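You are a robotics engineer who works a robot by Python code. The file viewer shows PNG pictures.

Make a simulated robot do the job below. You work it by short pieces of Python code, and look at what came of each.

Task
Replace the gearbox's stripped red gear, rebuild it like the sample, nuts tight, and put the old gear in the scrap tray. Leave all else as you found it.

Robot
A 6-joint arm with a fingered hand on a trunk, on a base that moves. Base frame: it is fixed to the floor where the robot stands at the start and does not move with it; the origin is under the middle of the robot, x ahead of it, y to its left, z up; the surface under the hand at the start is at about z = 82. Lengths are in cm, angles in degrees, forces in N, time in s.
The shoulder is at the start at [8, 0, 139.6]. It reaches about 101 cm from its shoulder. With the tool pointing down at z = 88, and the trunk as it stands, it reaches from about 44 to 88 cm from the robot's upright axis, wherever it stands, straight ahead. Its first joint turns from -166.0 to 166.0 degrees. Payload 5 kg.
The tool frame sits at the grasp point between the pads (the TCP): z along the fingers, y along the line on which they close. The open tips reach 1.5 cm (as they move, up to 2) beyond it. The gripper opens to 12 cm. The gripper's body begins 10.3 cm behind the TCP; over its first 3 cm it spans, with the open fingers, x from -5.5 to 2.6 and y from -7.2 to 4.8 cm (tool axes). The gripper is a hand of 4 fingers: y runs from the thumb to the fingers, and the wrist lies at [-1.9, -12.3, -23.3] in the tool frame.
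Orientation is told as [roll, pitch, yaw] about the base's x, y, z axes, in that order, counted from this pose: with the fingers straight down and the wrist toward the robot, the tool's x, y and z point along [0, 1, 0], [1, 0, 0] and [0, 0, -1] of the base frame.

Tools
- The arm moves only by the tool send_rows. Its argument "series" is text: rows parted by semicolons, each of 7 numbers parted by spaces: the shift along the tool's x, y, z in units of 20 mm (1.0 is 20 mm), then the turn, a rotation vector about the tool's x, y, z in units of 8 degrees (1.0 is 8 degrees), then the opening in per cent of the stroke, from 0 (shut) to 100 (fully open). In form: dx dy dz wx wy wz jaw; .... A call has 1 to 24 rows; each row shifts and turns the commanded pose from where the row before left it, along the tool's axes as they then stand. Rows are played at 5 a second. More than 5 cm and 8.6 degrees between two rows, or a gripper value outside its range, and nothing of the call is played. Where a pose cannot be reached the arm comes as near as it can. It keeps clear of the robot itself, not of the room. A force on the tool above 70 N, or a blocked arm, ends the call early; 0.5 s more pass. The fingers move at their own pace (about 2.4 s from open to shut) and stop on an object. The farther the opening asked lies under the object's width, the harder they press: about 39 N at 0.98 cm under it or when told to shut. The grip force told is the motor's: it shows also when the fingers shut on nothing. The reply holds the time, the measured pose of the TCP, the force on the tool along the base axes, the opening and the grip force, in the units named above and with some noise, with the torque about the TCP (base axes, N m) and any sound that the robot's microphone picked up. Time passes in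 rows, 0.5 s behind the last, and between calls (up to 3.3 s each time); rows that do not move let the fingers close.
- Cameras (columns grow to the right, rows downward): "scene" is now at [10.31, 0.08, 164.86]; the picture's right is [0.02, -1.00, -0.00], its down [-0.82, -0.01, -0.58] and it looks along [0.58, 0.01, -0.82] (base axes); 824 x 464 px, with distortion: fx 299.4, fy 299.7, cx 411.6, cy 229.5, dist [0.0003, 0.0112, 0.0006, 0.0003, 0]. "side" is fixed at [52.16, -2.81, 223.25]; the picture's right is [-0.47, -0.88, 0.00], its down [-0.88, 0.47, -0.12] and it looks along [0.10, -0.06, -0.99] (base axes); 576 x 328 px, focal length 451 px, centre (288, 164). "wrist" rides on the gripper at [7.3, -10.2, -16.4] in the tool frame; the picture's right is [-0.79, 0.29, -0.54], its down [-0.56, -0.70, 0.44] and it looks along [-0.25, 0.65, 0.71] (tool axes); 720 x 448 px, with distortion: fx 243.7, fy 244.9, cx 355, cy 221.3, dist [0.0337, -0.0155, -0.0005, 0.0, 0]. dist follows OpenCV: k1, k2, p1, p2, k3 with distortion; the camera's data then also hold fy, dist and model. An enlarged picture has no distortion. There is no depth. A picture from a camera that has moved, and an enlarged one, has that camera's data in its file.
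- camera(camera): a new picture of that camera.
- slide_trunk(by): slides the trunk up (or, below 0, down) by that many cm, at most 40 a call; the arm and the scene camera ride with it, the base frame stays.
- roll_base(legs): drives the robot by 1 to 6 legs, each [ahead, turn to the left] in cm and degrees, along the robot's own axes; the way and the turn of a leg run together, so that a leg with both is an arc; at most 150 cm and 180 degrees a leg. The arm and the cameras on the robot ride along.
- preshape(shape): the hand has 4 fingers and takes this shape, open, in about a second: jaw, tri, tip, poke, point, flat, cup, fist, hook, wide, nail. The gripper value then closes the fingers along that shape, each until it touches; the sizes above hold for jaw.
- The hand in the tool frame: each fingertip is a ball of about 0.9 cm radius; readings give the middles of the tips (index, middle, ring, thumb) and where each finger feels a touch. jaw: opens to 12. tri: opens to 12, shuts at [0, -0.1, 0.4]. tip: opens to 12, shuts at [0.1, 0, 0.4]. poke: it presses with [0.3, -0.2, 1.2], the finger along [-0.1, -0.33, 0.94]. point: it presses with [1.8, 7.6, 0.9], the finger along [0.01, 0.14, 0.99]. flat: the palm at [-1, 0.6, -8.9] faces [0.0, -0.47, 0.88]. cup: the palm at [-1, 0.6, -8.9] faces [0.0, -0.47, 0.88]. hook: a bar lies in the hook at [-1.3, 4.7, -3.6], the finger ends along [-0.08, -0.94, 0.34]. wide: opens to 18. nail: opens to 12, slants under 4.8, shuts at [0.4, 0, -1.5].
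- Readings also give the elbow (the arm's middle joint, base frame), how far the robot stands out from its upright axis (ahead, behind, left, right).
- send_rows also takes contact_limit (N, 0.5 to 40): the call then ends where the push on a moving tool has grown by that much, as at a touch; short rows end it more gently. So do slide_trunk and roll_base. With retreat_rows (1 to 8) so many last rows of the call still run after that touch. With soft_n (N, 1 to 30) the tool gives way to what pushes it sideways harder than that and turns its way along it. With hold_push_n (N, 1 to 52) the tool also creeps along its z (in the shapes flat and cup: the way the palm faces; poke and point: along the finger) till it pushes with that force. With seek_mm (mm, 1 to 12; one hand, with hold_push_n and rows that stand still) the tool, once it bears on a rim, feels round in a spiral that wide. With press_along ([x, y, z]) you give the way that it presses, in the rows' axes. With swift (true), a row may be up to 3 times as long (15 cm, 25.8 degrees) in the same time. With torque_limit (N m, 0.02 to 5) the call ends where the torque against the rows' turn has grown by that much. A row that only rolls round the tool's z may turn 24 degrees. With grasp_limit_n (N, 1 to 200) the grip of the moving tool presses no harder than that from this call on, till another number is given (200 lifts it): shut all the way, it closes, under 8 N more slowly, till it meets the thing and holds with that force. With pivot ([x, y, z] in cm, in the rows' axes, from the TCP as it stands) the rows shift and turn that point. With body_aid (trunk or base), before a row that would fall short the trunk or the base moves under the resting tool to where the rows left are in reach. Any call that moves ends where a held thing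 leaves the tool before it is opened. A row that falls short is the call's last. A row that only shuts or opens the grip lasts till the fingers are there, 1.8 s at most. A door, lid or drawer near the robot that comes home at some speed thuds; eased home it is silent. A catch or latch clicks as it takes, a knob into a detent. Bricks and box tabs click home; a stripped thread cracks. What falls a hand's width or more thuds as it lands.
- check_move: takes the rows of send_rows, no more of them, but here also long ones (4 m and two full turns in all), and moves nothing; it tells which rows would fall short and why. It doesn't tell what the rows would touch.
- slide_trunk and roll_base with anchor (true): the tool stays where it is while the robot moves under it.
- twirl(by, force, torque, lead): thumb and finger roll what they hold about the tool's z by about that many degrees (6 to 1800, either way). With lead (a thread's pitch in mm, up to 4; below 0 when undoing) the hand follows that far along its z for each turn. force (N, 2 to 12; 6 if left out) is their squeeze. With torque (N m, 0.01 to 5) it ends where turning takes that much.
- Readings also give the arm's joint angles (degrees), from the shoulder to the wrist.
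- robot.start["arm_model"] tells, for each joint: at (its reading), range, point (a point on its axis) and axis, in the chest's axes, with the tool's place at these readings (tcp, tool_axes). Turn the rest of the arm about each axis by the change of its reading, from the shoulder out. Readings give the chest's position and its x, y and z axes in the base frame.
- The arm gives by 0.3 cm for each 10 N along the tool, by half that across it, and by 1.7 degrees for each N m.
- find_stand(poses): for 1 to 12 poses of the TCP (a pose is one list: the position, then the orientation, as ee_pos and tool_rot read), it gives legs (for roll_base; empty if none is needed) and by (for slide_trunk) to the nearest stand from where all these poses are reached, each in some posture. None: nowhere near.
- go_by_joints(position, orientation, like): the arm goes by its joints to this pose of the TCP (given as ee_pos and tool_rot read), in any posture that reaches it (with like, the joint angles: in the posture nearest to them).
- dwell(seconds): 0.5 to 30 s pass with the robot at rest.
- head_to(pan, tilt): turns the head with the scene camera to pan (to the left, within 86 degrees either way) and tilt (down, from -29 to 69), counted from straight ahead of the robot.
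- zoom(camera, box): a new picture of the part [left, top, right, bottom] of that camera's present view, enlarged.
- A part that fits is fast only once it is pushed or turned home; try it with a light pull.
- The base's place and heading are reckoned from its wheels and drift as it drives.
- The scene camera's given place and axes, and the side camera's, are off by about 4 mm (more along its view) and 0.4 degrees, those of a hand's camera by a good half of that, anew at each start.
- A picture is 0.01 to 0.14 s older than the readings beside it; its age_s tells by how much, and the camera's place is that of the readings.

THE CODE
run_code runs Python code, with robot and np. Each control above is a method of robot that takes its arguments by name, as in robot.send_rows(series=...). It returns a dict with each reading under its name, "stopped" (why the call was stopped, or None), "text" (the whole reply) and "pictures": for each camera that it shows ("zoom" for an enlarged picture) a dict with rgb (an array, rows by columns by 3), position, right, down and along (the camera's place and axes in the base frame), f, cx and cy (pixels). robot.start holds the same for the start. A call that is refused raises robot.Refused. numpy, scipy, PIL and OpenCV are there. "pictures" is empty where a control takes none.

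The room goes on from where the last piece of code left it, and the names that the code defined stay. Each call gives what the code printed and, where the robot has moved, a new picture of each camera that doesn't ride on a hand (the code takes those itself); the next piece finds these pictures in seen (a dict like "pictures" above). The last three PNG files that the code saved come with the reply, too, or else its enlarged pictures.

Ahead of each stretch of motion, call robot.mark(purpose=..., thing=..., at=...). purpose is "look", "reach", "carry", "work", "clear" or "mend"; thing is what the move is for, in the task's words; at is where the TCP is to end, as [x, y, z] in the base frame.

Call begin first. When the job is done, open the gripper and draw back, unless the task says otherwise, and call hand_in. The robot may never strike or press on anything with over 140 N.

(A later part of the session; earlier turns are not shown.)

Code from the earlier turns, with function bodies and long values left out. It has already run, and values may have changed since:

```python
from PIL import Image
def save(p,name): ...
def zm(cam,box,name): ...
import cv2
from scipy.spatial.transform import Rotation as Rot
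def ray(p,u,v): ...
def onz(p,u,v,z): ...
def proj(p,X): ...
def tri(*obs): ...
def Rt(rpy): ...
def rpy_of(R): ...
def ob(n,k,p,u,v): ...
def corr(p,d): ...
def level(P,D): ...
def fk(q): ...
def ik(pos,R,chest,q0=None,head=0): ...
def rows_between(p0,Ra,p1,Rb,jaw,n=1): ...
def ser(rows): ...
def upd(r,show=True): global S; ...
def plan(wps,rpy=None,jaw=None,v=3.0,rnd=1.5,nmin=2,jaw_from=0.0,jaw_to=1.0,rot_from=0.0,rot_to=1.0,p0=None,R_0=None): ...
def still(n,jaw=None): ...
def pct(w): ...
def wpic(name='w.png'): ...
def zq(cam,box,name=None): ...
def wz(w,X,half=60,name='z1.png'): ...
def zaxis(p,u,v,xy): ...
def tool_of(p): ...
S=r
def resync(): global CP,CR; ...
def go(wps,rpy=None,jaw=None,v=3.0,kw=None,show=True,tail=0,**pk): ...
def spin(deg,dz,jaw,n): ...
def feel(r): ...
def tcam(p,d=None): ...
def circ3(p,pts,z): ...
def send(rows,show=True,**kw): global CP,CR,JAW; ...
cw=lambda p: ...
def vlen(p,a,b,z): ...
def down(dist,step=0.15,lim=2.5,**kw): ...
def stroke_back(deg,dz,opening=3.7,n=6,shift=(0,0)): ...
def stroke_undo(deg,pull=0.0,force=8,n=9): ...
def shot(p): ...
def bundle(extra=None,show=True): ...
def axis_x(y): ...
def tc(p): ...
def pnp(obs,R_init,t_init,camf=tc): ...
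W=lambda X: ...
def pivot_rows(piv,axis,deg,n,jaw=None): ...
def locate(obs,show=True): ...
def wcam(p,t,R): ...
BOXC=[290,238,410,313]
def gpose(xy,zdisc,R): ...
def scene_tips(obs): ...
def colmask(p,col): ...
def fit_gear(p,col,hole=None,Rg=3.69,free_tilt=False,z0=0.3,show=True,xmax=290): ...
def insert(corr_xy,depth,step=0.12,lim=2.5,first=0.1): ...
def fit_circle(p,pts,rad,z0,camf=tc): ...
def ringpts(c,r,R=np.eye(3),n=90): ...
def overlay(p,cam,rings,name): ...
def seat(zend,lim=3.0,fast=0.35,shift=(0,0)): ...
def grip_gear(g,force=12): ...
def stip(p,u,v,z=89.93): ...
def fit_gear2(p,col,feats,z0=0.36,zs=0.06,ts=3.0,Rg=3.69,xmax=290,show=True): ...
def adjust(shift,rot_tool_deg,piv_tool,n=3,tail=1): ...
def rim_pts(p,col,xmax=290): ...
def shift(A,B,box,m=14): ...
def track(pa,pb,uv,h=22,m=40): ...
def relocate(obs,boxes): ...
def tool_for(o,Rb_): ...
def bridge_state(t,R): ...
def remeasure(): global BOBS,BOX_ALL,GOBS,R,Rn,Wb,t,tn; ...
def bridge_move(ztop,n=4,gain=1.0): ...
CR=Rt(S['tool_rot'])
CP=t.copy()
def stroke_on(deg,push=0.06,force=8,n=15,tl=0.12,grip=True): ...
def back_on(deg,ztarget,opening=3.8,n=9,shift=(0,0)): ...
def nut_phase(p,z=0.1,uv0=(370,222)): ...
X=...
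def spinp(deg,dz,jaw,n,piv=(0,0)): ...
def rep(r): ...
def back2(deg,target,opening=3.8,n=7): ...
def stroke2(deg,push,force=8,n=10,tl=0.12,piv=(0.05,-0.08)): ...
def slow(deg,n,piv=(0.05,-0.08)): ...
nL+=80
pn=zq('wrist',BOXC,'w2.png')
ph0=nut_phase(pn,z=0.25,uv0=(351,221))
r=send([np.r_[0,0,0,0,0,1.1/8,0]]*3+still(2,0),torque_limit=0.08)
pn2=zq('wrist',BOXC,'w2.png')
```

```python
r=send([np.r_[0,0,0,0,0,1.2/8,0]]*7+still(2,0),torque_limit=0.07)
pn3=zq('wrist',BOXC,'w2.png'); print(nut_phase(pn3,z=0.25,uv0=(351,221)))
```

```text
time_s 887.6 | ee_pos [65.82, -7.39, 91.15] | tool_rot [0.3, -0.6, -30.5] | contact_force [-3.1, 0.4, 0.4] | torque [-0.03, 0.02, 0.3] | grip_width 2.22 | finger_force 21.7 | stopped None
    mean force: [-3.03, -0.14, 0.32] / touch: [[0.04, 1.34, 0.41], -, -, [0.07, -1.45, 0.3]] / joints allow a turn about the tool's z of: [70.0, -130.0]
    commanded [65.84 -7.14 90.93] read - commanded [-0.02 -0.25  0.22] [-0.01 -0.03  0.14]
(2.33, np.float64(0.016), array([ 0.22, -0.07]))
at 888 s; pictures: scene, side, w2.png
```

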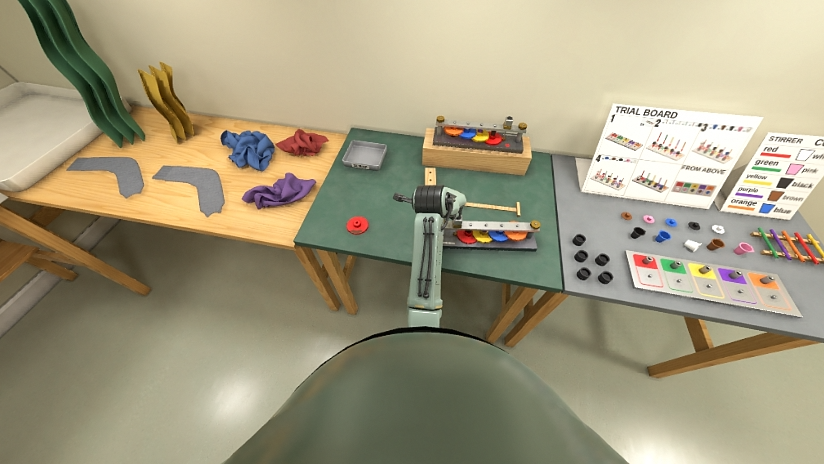

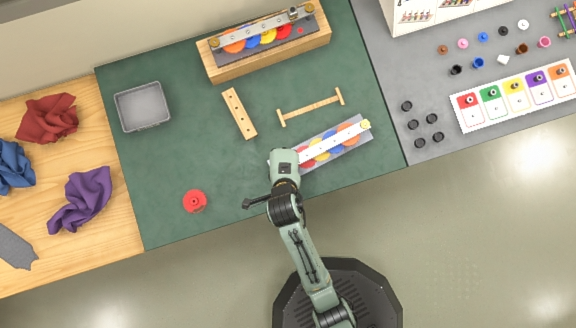

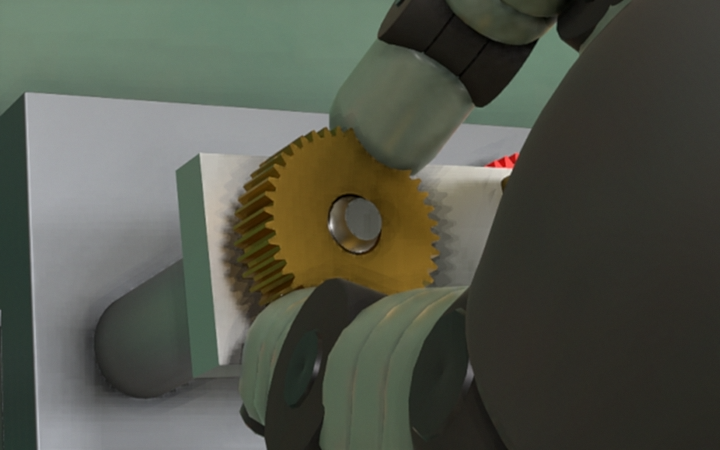

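```python
robot.mark(purpose='clear',thing='left thumb nut',at=[65.84,-7.14,95])
r=send(still(1,pct(4.0)),show=True)
pn=zq('wrist',BOXC,'w1.png')
robot.mark(purpose='reach',thing='old stripped red gear',at=[69.6,20.5,91])
r=go([(65.84,-7.14,95.5),(69.0,16,95.5),(69.6,20.5,91)],rpy=(0,0,10),jaw=pct(6),v=3.6,rnd=3.5,rot_from=0.15,rot_to=0.95,jaw_from=0.35)
r=upd(robot.preshape(shape='tri')); JAW=100
pw=wpic('w.png')
```

```text
time_s 889.3 | ee_pos [65.98, -7.3, 91.08] | tool_rot [0.3, -0.6, -30.9] | contact_force [0.6, -0.6, 0.2] | torque [-0.03, -0.02, 0.02] | grip_width 4.19 | finger_force 0.1 | stopped None
    mean force: [-0.69, 0.24, 0.2] / joints allow a turn about the tool's z of: [70.0, -130.0]
    commanded [65.84 -7.14 90.93] read - commanded [ 0.14 -0.16  0.15] [-0.01 -0.03 -0.26]
time_s 892.5 | ee_pos [69.85, 20.35, 91.37] | tool_rot [-0.1, 0.3, 9.7] | contact_force [0.2, 0.0, -0.4] | torque [0.03, -0.01, -0.03] | grip_width 5.84 | finger_force 0.0 | stopped None
    joints allow a turn about the tool's z of: [110.0, -110.0]
    commanded [69.6 20.5 91. ] read - commanded [ 0.25 -0.15  0.37] [-0.15  0.28 -0.3 ]
time_s 893.4 | ee_pos [69.84, 20.33, 91.4] | tool_rot [0.0, 0.2, 9.7] | contact_force [-0.2, 1.0, 0.6] | torque [0.0, -0.02, 0.01] | grip_width 11.86 | finger_force 0.0 | stopped None
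at 893 s; pictures: scene, side, w1.png, w.png
```

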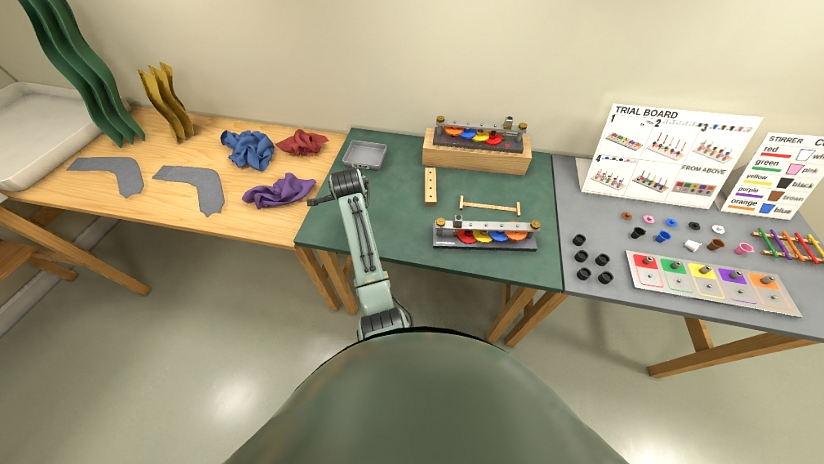

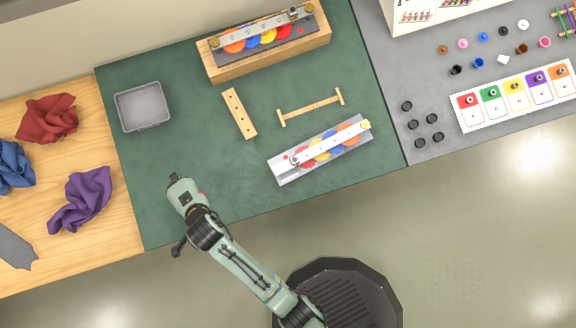

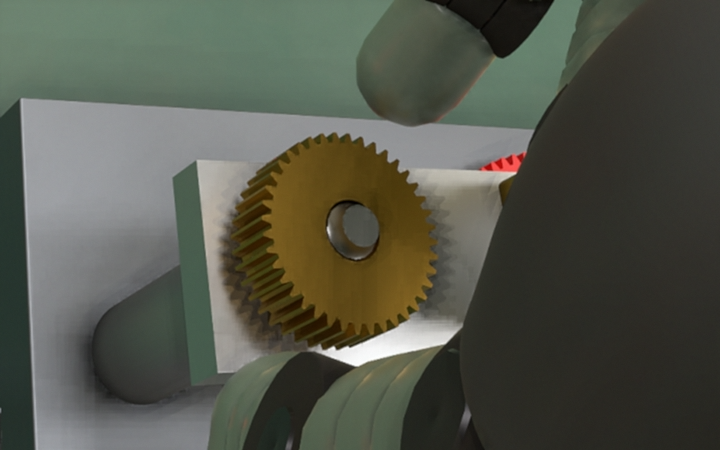

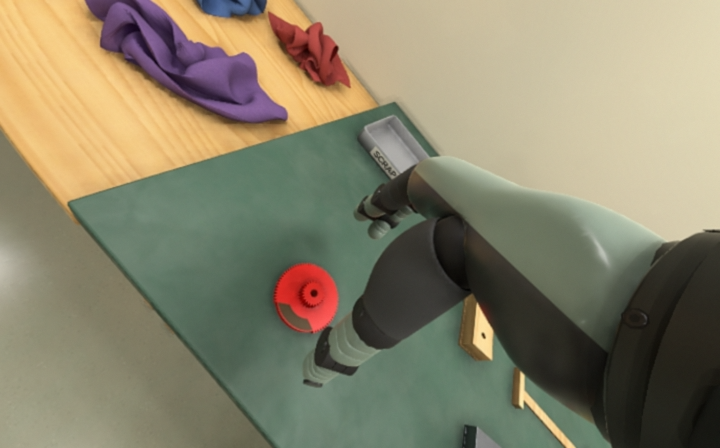

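```python
pg=zq('wrist',[252,256,372,331],'g.png')
pb=zq('scene',[422,195,548,266],'a.png'); ps=zq('scene',[418,104,538,172],'b.png')
```

```text
at 893 s; pictures: g.png, a.png, b.png
```

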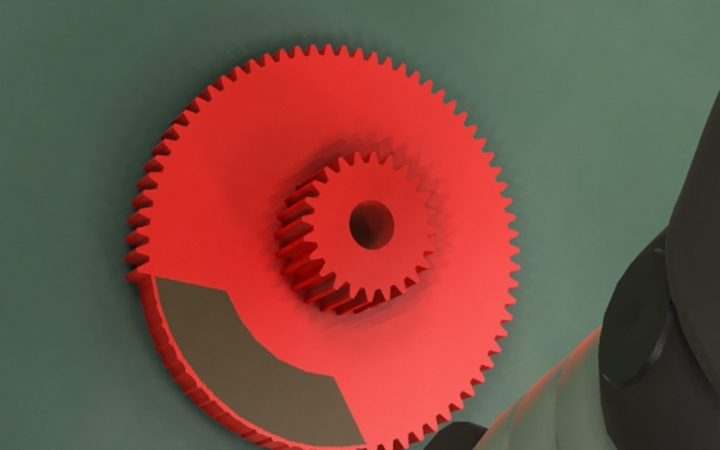

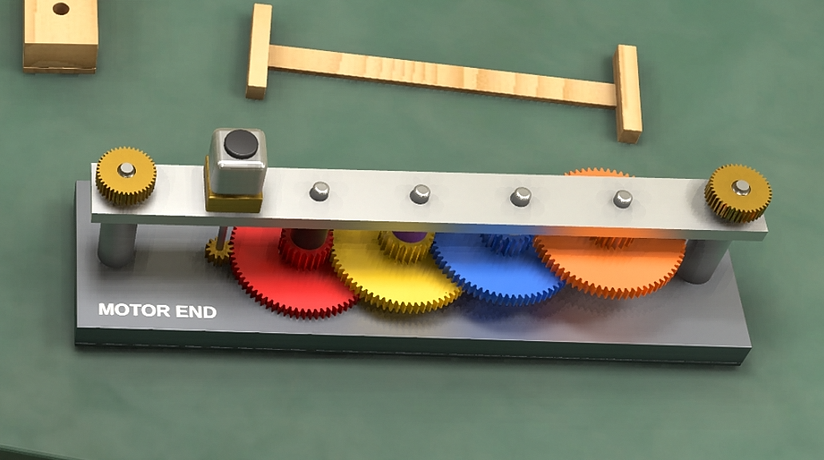

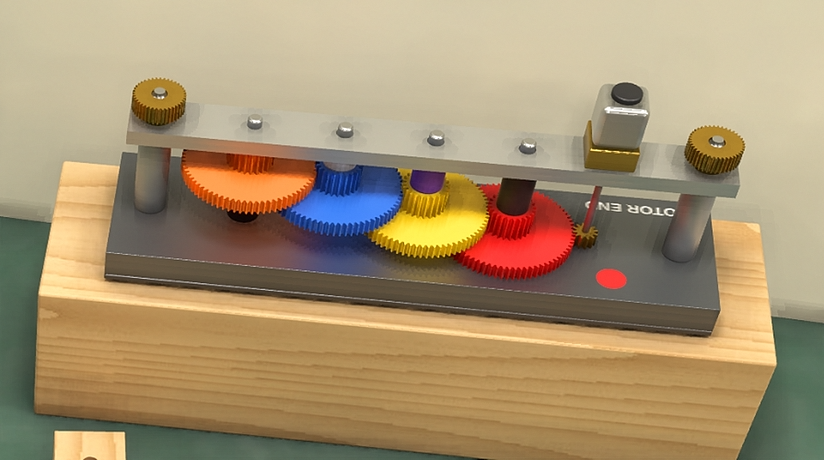

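```python
g=onz(pg,372,224,83.95); tp,tR=tool_of(pg); print(g,tp,S['ee_pos'],CP)
# want the gear at tool (0.0,-0.1)
want=g-CR@np.array([0.0,-0.1,0]); off=0.5*(tp+np.array(S['ee_pos']))-CP; print(want,off)
tgt=np.r_[want[:2]-off[:2],85.9]; print(tgt)
robot.mark(purpose='reach',thing='old stripped red gear',at=[tgt[0],tgt[1],84.25])
rows=plan([tgt],(0,0,10),pct(3.8),v=0.9,p0=CP,R_0=CR,nmin=9)+still(1,pct(3.8))
r=send(rows)
pn=zq('wrist',BOXC,'w1.png')
```

```text
[69.8  20.47 83.95] [69.81 20.37 91.28] [69.84, 20.33, 91.4] [69.6 20.5 91. ]
[69.89 20.48 83.95] [ 0.23 -0.15  0.34]
[69.67 20.64 85.9 ]
time_s 895.9 | ee_pos [69.93, 20.44, 86.04] | tool_rot [-0.1, 0.2, 9.7] | contact_force [0.4, 0.0, -0.4] | torque [0.01, -0.03, -0.01] | grip_width 3.74 | finger_force 0.1 | stopped None
    joints allow a turn about the tool's z of: [100.0, -100.0]
    commanded [69.67 20.64 85.9 ] read - commanded [ 0.26 -0.2   0.14] [-0.13  0.18 -0.3 ]
at 896 s; pictures: scene, side, w1.png
```

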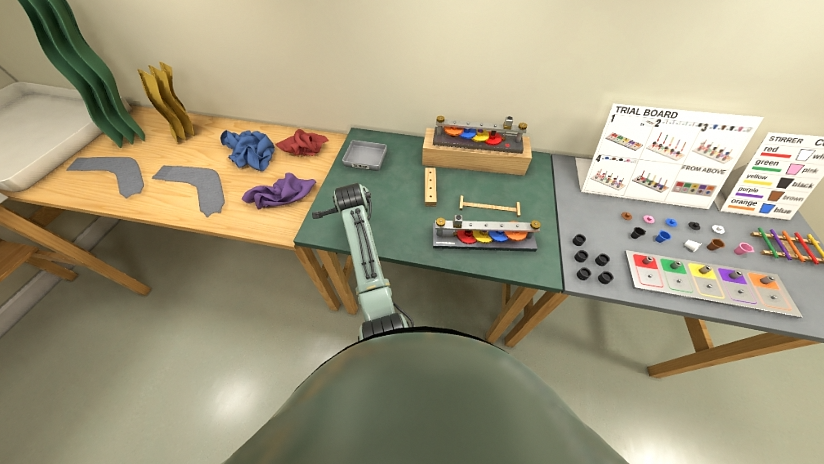

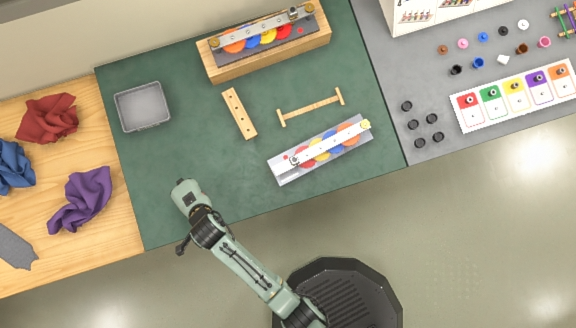

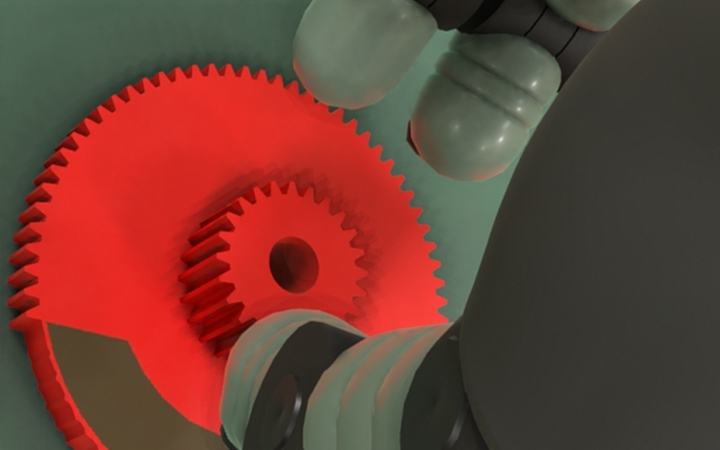

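```python
q=onz(tc(pn),294,264.5,86.0-83.95); print(q)
corr=CR@np.array([q[0]-0.0,q[1]+0.1,0]); print(corr)
r=go([CP+corr+[0,0,-0.6],CP+corr+[0,0,-1.72]],None,pct(3.4),v=0.5,rnd=0.3,tail=1,kw=dict(contact_limit=3))
r=send(still(2,0),grasp_limit_n=13)
pn=zq('wrist',BOXC,'w1.png')
```

```text
[ 0.13 -0.28  2.05]
[-0.2  0.1  0. ]
time_s 897.5 | ee_pos [69.71, 20.56, 84.41] | tool_rot [0.0, 0.2, 9.7] | contact_force [-0.6, -0.4, 0.1] | torque [0.01, 0.02, 0.02] | grip_width 3.53 | finger_force 0.1 | stopped None
    joints allow a turn about the tool's z of: [90.0, -90.0]
    commanded [69.46 20.74 84.18] read - commanded [ 0.25 -0.18  0.23] [-0.04  0.2  -0.3 ]
time_s 899.0 | ee_pos [69.7, 20.56, 84.37] | tool_rot [0.0, 0.2, 9.7] | contact_force [0.1, 0.1, 0.9] | torque [0.0, 0.0, 0.0] | grip_width 1.62 | finger_force 8.7 | stopped None
    mean force: [-0.04, -0.34, 0.21] / touch: [[0.77, 1.0, 0.37], [-0.57, 1.26, 0.39], -, [-0.06, -0.99, 0.41]] / joints allow a turn about the tool's z of: [90.0, -90.0]
    commanded [69.46 20.74 84.18] read - commanded [ 0.24 -0.18  0.19] [-0.04  0.2  -0.3 ]
at 899 s; pictures: scene, side, w1.png
```

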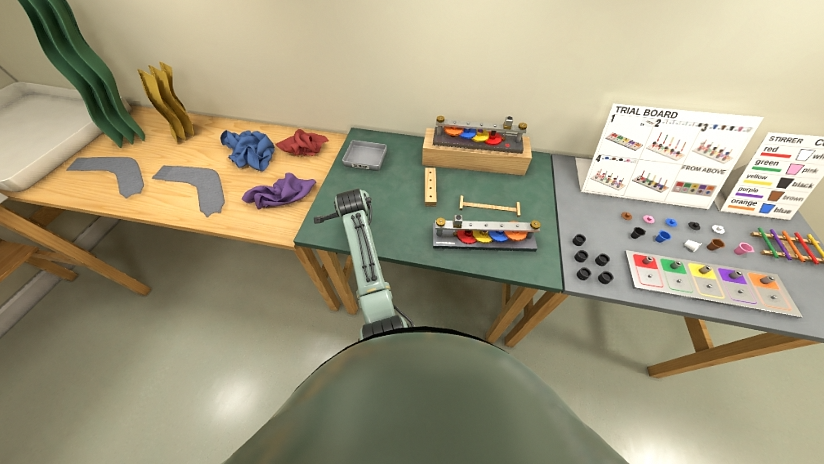

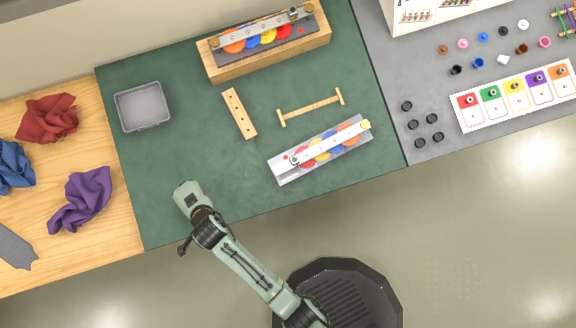

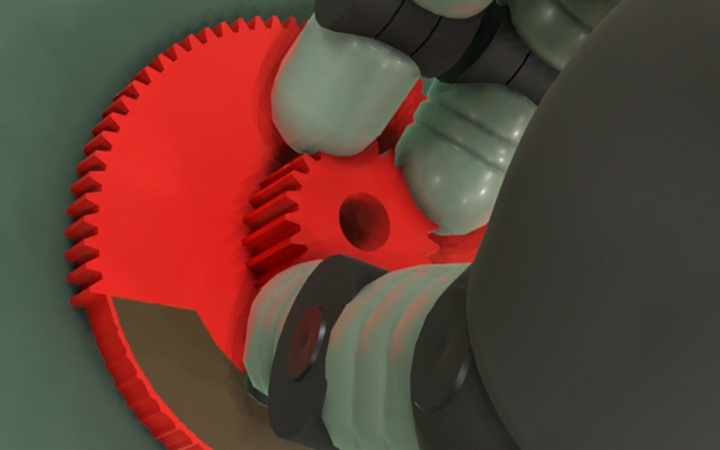

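```python
print(S['fingertips'])
pt=zq('scene',[325,128,405,178],'a.png'); pd=zq('side',[95,72,195,142],'b.png')
for yaw in (10,15):
    print(robot.find_stand(poses=[[103,21.2,84.4,0,0,yaw],[103,21.2,91,0,0,yaw]])['text'])
```

```text
[[1.13, 1.61, 0.31], [-1.1, 1.68, 0.44], [-3.32, -0.82, -6.93], [0.03, -1.78, 0.27]]
legs: [[30.0, 0.0]]
by: -10.0
legs: [[30.0, 0.0]]
by: -10.0
at 899 s; pictures: scene, side, a.png, b.png
```

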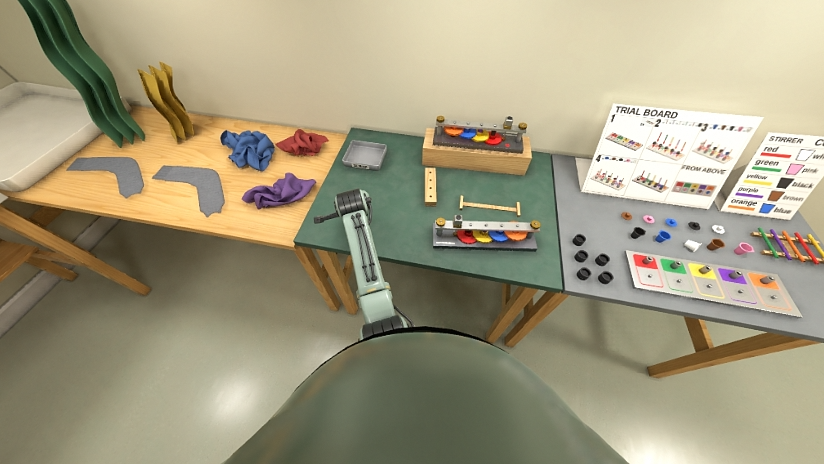

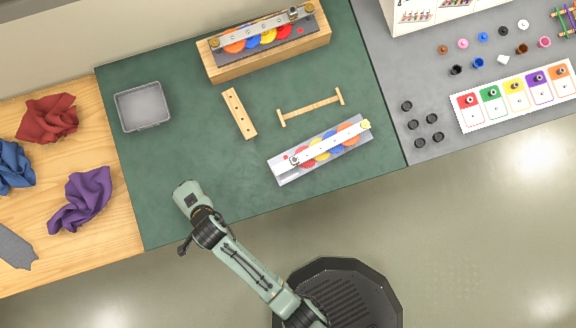

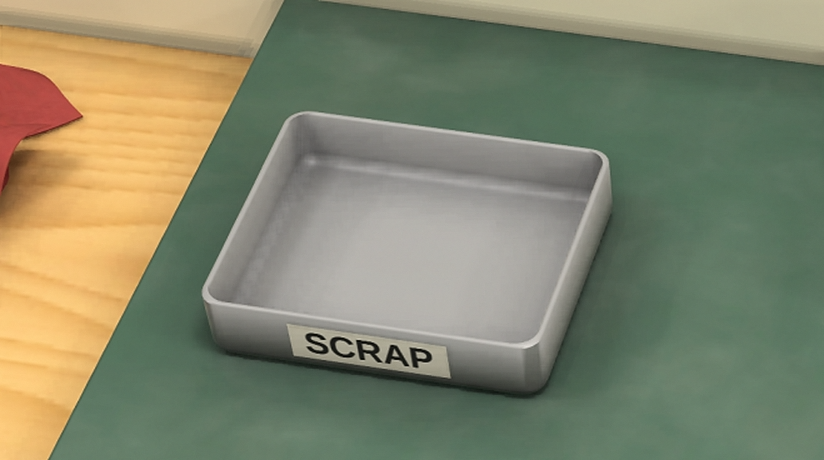

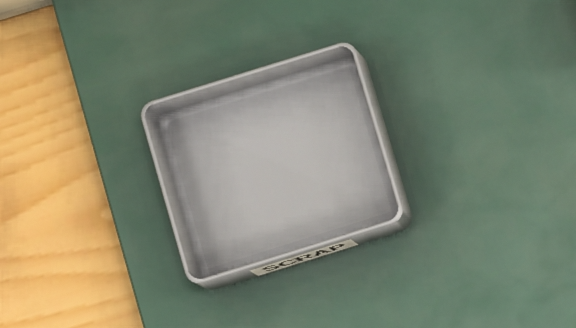

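```python
cs=[(294,110),(610,150),(537,349),(199,300)]
X=np.array([stip(pt,u,v,85.0) for u,v in cs]); print(X, X.mean(0))
X2=np.array([onz(pd,u,v,85.0) for u,v in [(139,105),(353,40),(404,217),(191,286)]]); print(X2,X2.mean(0))
# table's front edge
for u,v in [(297,243),(430,266),(560,290)]: print(onz(seen['scene'],u,v,82))
def chk(tg,rpy):
    Rb=Rt(rpy); rows=[np.r_[CR.T@(np.array(tg)-CP)/2,np.degrees(Rot.from_matrix(CR.T@Rb).as_rotvec())/8,0]]
    return robot.check_move(series=ser(rows))['text']
for d in (17,19,21):
    for z in (84.3,91):
        print(d,z,chk((102.8-d,21.2,z),(0,0,12))[:200])
```

```text
Traceback (most recent call last):
  File "code168", line 2, in <module>
    X=np.array([stip(pt,u,v,85.0) for u,v in cs]); print(X, X.mean(0))
                ~~~~^^^^^^^^^^^^^
  File "code90", line 3, in stip
    X=onz(corr(p,D['scene']),u,v,z); f=(X[1]+7.05)/-29.0; return X-(np.array([0.02,-0.045,0])*(1-f)+np.array([0.09,-0.06,0])*f)
          ~~~~^^^^^^^^^^^^^^
TypeError: 'numpy.ndarray' object is not callable
at 899 s; pictures: none, as the robot has not moved
```

```python
X=np.array([onz(pt,u,v,85.0) for u,v in cs]); print(X, X.mean(0))
X2=np.array([onz(pd,u,v,85.0) for u,v in [(139,105),(353,40),(404,217),(191,286)]]); print(X2,X2.mean(0))
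for u,v in [(297,243),(430,266),(560,290)]: print(onz(seen['scene'],u,v,82))
def chk(tg,rpy):
    Rb=Rt(rpy); rows=[np.r_[CR.T@(np.array(tg)-CP)/2,np.degrees(Rot.from_matrix(CR.T@Rb).as_rotvec())/8,0]]
    return robot.check_move(series=ser(rows))['text']
for d in (17,19,21):
    for z in (84.3,91):
        print(d,z,chk((102.8-d,21.2,z),(0,0,12))[:260])
```

```text
[[111.47  26.3   85.  ]
 [108.95  11.92  85.  ]
 [ 96.2   14.15  85.  ]
 [ 98.96  28.7   85.  ]] [103.9   20.27  85.  ]
[[112.06  27.53  85.  ]
 [109.31  12.87  85.  ]
 [ 96.78  15.25  85.  ]
 [ 99.28  29.81  85.  ]] [104.36  21.37  85.  ]
[62.7  38.56 82.  ]
[54.88 -4.91 82.  ]
[ 47.52 -43.22  82.  ]
17 84.3 would fall short: row 1 (row 1: the arm is stretched; short by 0.3 cm and 0.0 degrees; the last pose is in reach with the trunk moved by -5.0 cm; with body_aid the robot looks for a place from which the rows are in reach)
fingertips at the last pose, as now be
17 91 every row is in reach
fingertips at the last pose, as now bent (base frame): [[87.3, 22.3, 90.8], [87.9, 20.1, 90.8], [85.9, 17.5, 98.2], [84.3, 20.5, 90.9]]
19 84.3 every row is in reach
fingertips at the last pose, as now bent (base frame): [[85.3, 22.3, 84.1], [85.9, 20.1, 84.1], [83.9, 17.5, 91.5], [82.3, 20.5, 84.2]]
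19 91 every row is in reach
fingertips at the last pose, as now bent (base frame): [[85.3, 22.3, 90.8], [85.9, 20.1, 90.8], [83.9, 17.5, 98.2], [82.3, 20.5, 90.9]]
21 84.3 every row is in reach
fingertips at the last pose, as now bent (base frame): [[83.3, 22.3, 84.1], [83.9, 20.2, 84.1], [81.9, 17.5, 91.5], [80.3, 20.6, 84.2]]
21 91 every row is in reach
fingertips at the last pose, as now bent (base frame): [[83.3, 22.3, 90.8], [83.9, 20.2, 90.8], [81.9, 17.5, 98.2], [80.3, 20.6, 90.9]]
at 899 s; pictures: scene, side
```

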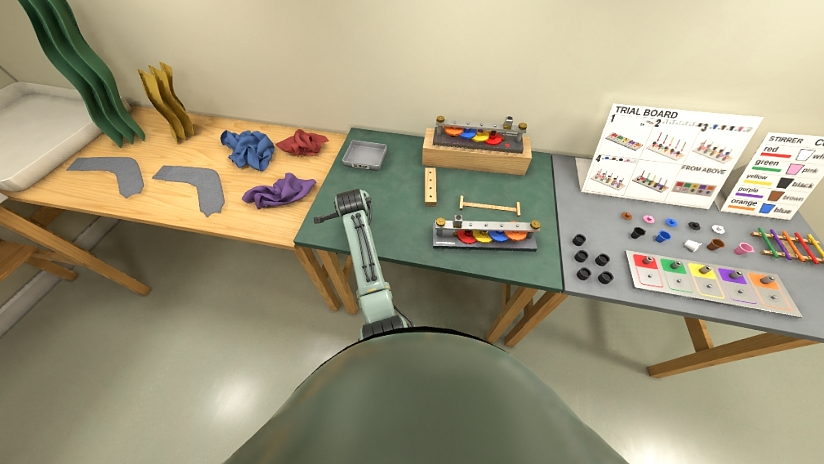

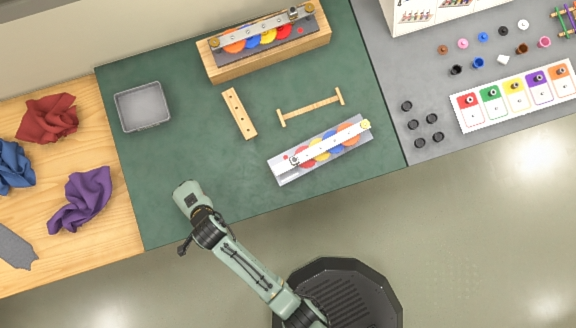

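```python
robot.mark(purpose='carry',thing='old stripped red gear to the scrap tray',at=[103.2,20.9,84.8])
r=go([CP+[0,0,6.0],(82.9,21.0,90.2)],rpy=(0,0,12),jaw=0,v=2.2,rnd=4.0,rot_from=0.3,tail=1)
pn=zq('wrist',BOXC,'w1.png'); print(r['touch'])
```

```text
time_s 902.0 | ee_pos [83.25, 20.58, 90.54] | tool_rot [-0.2, -0.1, 11.2] | contact_force [-1.1, 0.4, -0.6] | torque [0.02, 0.01, -0.01] | grip_width 1.57 | finger_force 12.5 | stopped None
    touch: [[0.8, 0.99, 0.32], [-0.71, 1.18, 0.4], -, [-0.05, -0.89, 0.4]] / joints allow a turn about the tool's z of: [50.0, -40.0]
    commanded [82.9 21.  90.2] read - commanded [ 0.35 -0.42  0.34] [-0.18 -0.14 -0.8 ]
[[0.8, 0.99, 0.32], [-0.71, 1.18, 0.4], None, [-0.05, -0.89, 0.4]]
at 902 s; pictures: scene, side, w1.png
```

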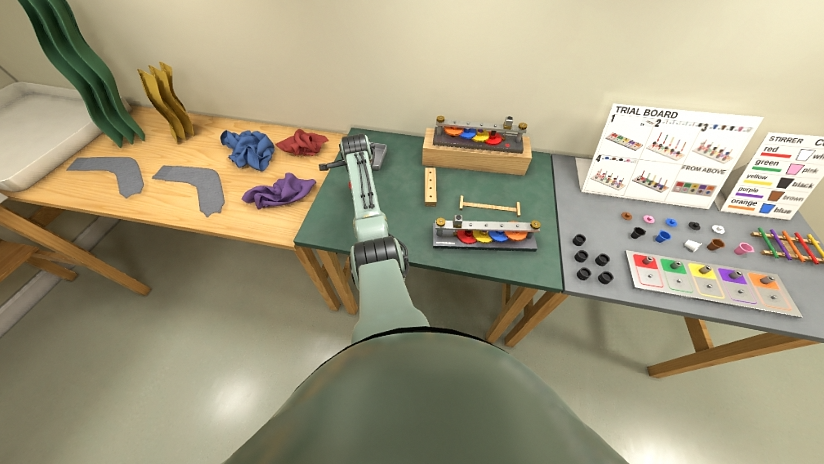

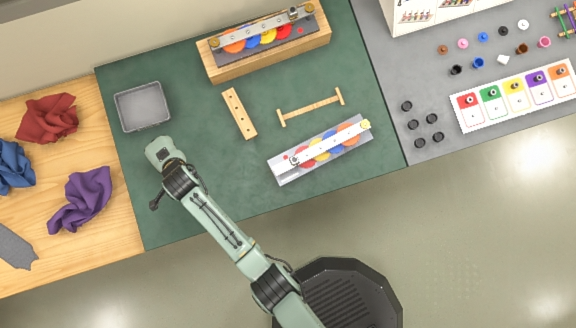

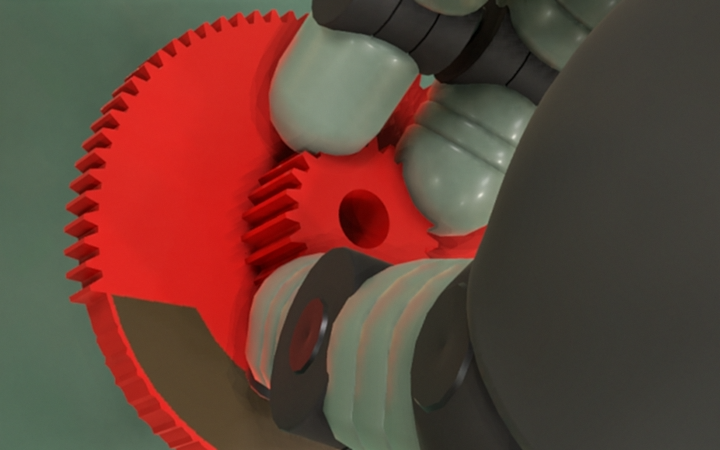

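```python
off0=np.array(S['ee_pos'])-CP; R_before=CR.copy()
r=upd(robot.roll_base(legs=[[20,0]])); print(r['text'])
CP=np.array(r['ee_pos'])-off0; CR=Rt(r['tool_rot'])
pw=wpic('w.png'); pn=zq('wrist',[220,190,480,352],'w1.png'); pd=zq('side',[95,72,195,142],'b.png')
```

```text
time_s 903.8 | ee_pos [102.66, 20.01, 90.64] | tool_rot [-0.2, -0.2, 10.9] | contact_force [-0.8, 0.8, 0.7] | torque [0.01, -0.04, 0.04] | grip_width 1.57 | finger_force 13.4 | stopped None
    touch: [[0.7, 1.01, 0.48], [-0.73, 1.21, 0.34], -, [-0.02, -0.94, 0.41]]
time_s: 903.8
ee_pos: [102.66, 20.01, 90.64]
tool_rot: [-0.2, -0.2, 10.9]
contact_force: [-0.8, 0.8, 0.7]
torque: [0.01, -0.04, 0.04]
grip_width: 1.57
finger_force: 13.4
shape: tri
fingertips: [[1.13, 1.53, 0.51], [-1.04, 1.52, 0.34], [-3.27, -0.52, -7.77], [0.1, -1.59, 0.23]]
touch: [[0.7, 1.01, 0.48], [-0.73, 1.21, 0.34], -, [-0.02, -0.94, 0.41]]
joint angles: [-14.5, 44.6, 0.0, 52.8, -2.4, -60.4, 3.6]
elbow: [57.99, 7.6, 113.25]
trunk travel left (down, up): [-67.5, 16.5]
robot x, y, heading: [19.43, -0.05, -0.5]
stands out: [89.8, 29.6, 33.8, 33.8]
chest position: [19.32, -0.04, 139.64]
chest axes: [[1.0, -0.0069, 0.0014], [0.0069, 1.0, 0.0], [-0.0014, 0.0, 1.0]]
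head pan, tilt: [0.9, 54.8]
at 904 s; pictures: scene, side, w.png, w1.png, b.png
```

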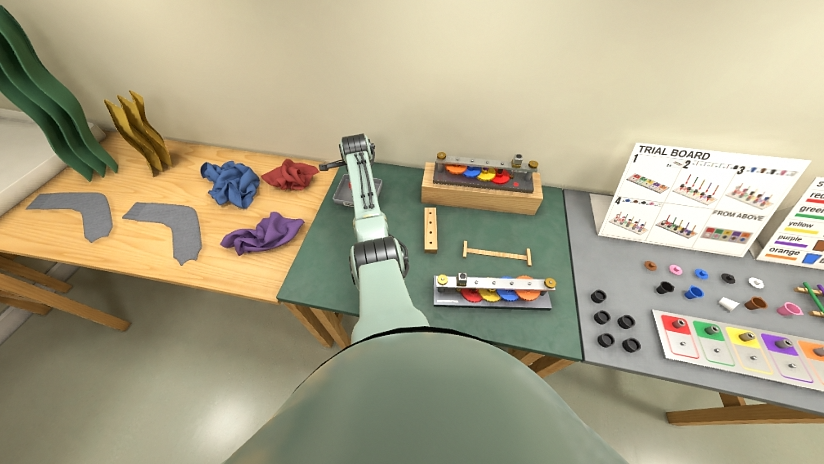

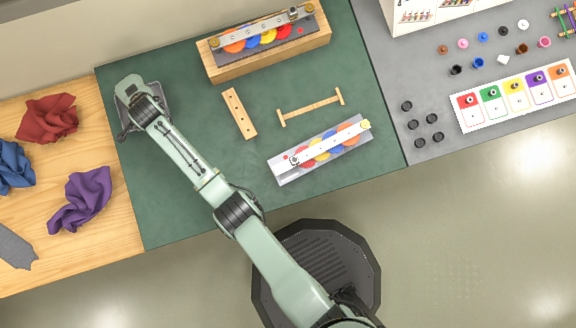

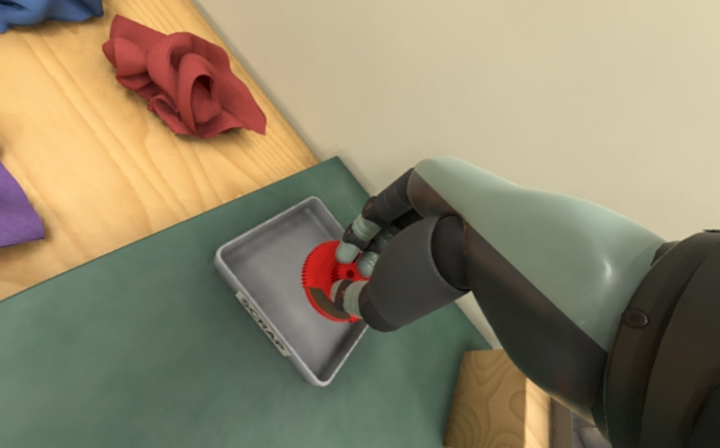

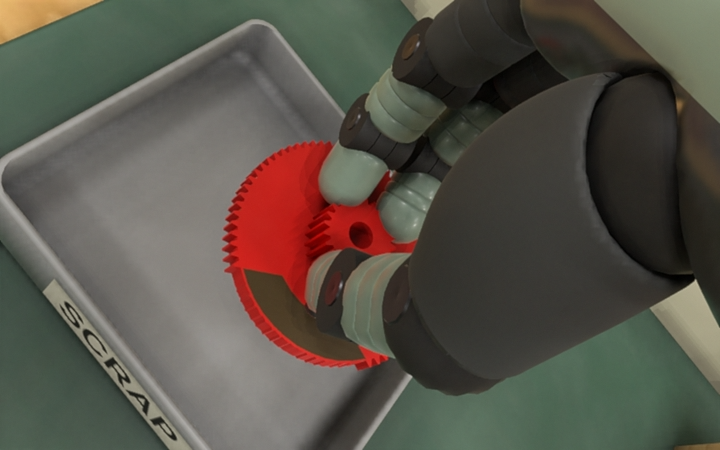

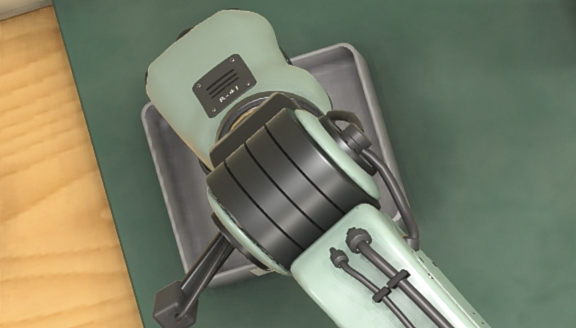

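```python
pw2=wcam(pw) if False else pw
Xc=np.array([onz(pw,u,v,85.0) for u,v in [(316,195),(214,250),(323,389)]]); print(Xc,'centre',(Xc[0]+Xc[2])/2, tool_of(pw)[0],CP)
print(np.linalg.norm(Xc[0]-Xc[1]),np.linalg.norm(Xc[2]-Xc[1]))
print(chk(CP+[0.6,0.4,-6.4],rpy_of(CR))[:200])
```

```text
[[111.48  27.24  85.  ]
 [ 99.07  29.66  85.  ]
 [ 96.27  15.28  85.  ]] centre [103.88  21.26  85.  ] [102.74  20.08  90.69] [102.31  20.43  90.3 ]
12.641537619786464 14.645657758071412
every row is in reach
fingertips at the last pose, as now bent (base frame): [[104.7, 21.8, 83.6], [105.1, 19.6, 83.7], [103.5, 17.1, 91.9], [101.8, 20.2, 83.8]]
at 904 s; pictures: scene, side
```

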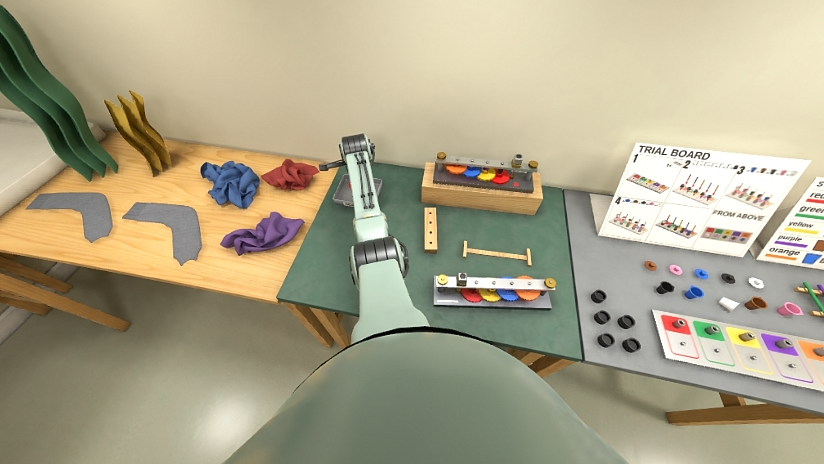

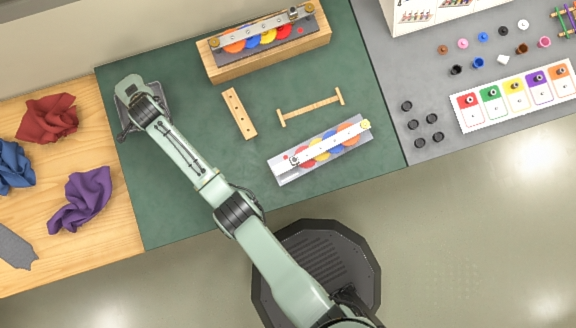

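```python
robot.mark(purpose='carry',thing='old stripped red gear into the scrap tray',at=[103.3,21.0,84.65])
tg=CP+[0.6,0.9,0]; 
rows=plan([np.r_[tg[:2],87.6],np.r_[tg[:2],85.0]],None,0,v=1.0,p0=CP,R_0=CR,rnd=1.5)
rows+=[np.r_[CR.T@np.array([0,0,-0.13])/2,0,0,0,0]]*9+still(1)
r=send(rows,contact_limit=2.5)
pn=zq('wrist',[220,190,480,352],'w1.png')
```

```text
time_s 908.0 | ee_pos [103.33, 20.8, 84.82] | tool_rot [-0.2, -0.1, 10.9] | contact_force [0.3, 0.1, 0.6] | torque [0.03, 0.0, 0.02] | grip_width 1.51 | finger_force 13.0 | stopped stopped in row 15: the force on the tool changed by as much as was asked; the commanded pose now lies on the row's line, as far along as the tool got
    touch: [[0.83, 1.04, 0.45], [-0.69, 1.15, 0.37], -, [0.07, -0.88, 0.44]] / joints allow a turn about the tool's z of: [30.0, -20.0] / stopped in row 15: the force on the tool changed by as much as was asked; the commanded pose now lies on the row's line, as far along as the tool got
    commanded [103.33  20.8   84.82] read - commanded [0. 0. 0.] [0. 0. 0.]
at 908 s; pictures: scene, side, w1.png
```

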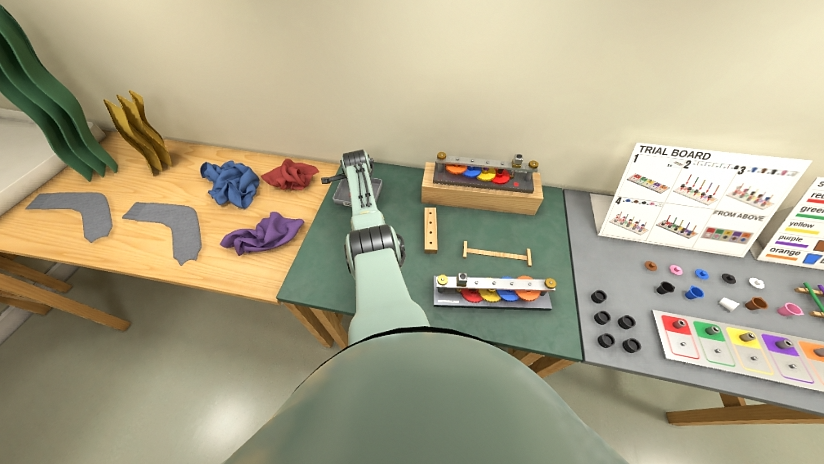

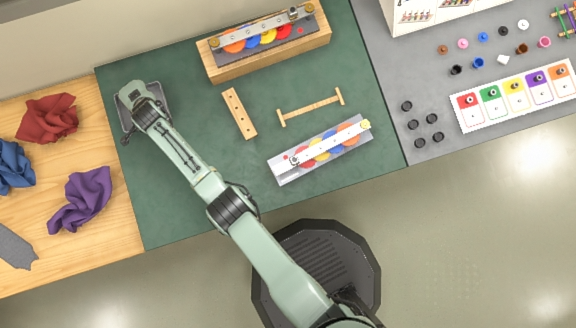

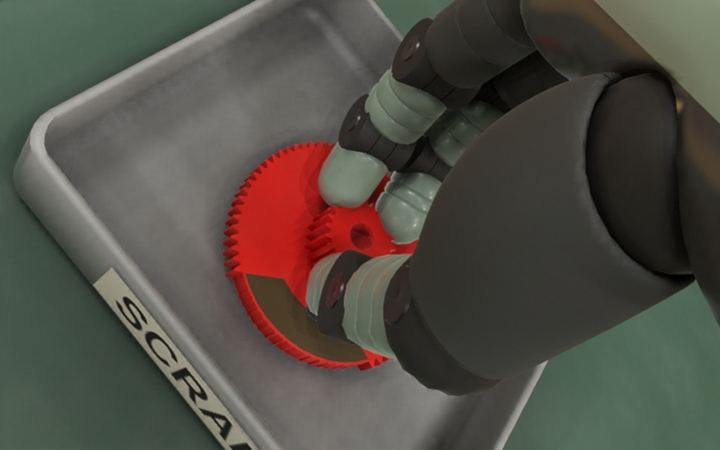

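```python
robot.mark(purpose='clear',thing='old stripped red gear in the scrap tray',at=[80,30,103])
r=send(still(1,pct(3.8)))
r=go([CP+[0,0,9.0],(80,30,103)],rpy=(0,0,20),jaw=100,v=3.0,rnd=5.0,rot_from=0.3,jaw_from=0.33,tail=1)
pt=zq('scene',[318,158,398,218],'a.png'); pb=zq('scene',[424,250,568,326],'b.png'); pw=wpic('w.png')
```

```text
time_s 909.5 | ee_pos [103.33, 20.81, 84.77] | tool_rot [-0.2, -0.1, 10.9] | contact_force [0.9, -0.1, 0.0] | torque [0.0, 0.01, -0.03] | grip_width 3.89 | finger_force 0.0 | stopped None
    mean force: [0.18, -0.12, 0.52] / joints allow a turn about the tool's z of: [30.0, -20.0]
    commanded [103.33  20.8   84.82] read - commanded [ 0.    0.01 -0.05] [0. 0. 0.]
time_s 913.8 | ee_pos [80.09, 30.16, 102.96] | tool_rot [-0.3, 0.1, 19.8] | contact_force [-0.1, -0.2, 0.7] | torque [-0.01, 0.01, -0.02] | grip_width 11.08 | finger_force 0.2 | stopped None
    joints allow a turn about the tool's z of: [60.0, -90.0]
    commanded [ 80.  30. 103.] read - commanded [ 0.09  0.16 -0.04] [-0.32 -0.01 -0.2 ]
at 914 s; pictures: scene, side, a.png, b.png, w.png
```

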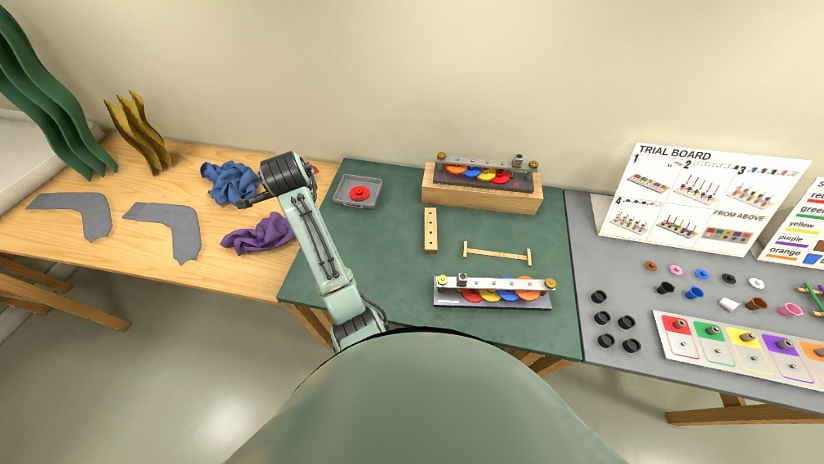

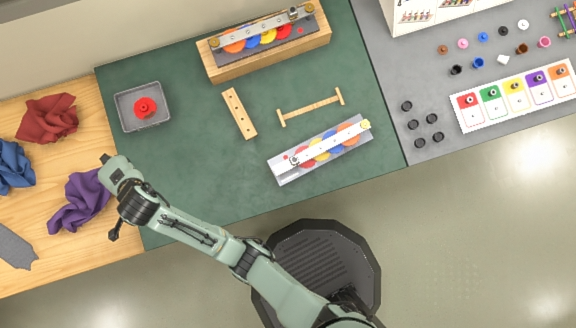

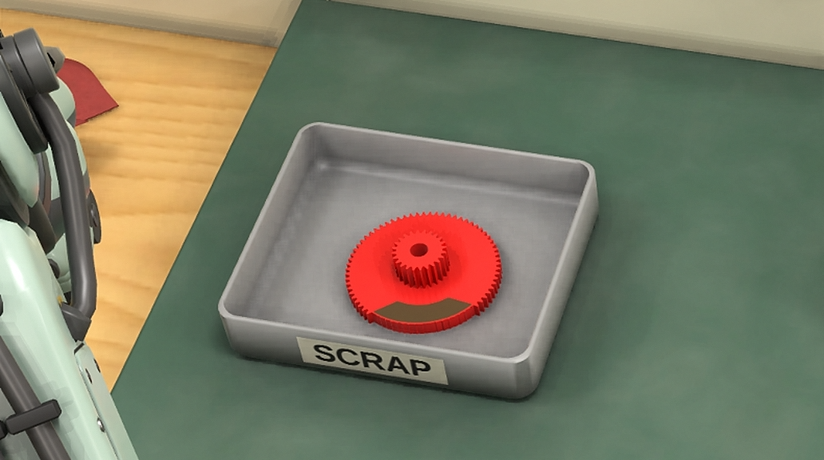

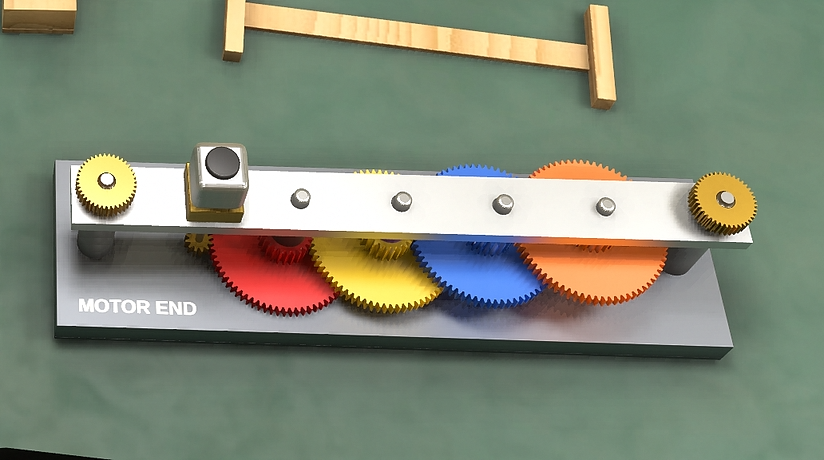

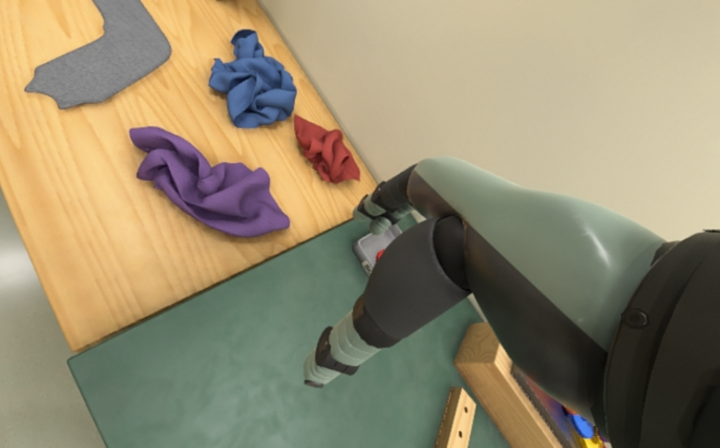

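```python
a=np.asarray(robot.start['pictures']['side']['rgb']).astype(np.uint8); b=np.asarray(robot.camera(camera='side')['pictures']['side']['rgb']).astype(np.uint8)
d=np.clip(np.abs(cv2.GaussianBlur(a,(3,3),0).astype(int)-cv2.GaussianBlur(b,(3,3),0).astype(int))*3,0,255).astype(np.uint8)
Image.fromarray(np.vstack([a,b,d])).resize((864,1476),Image.LANCZOS).save('cmp.png')
ps=zq('scene',[418,135,548,208],'b.png')
```

```text
at 914 s; pictures: cmp.png, b.png
```

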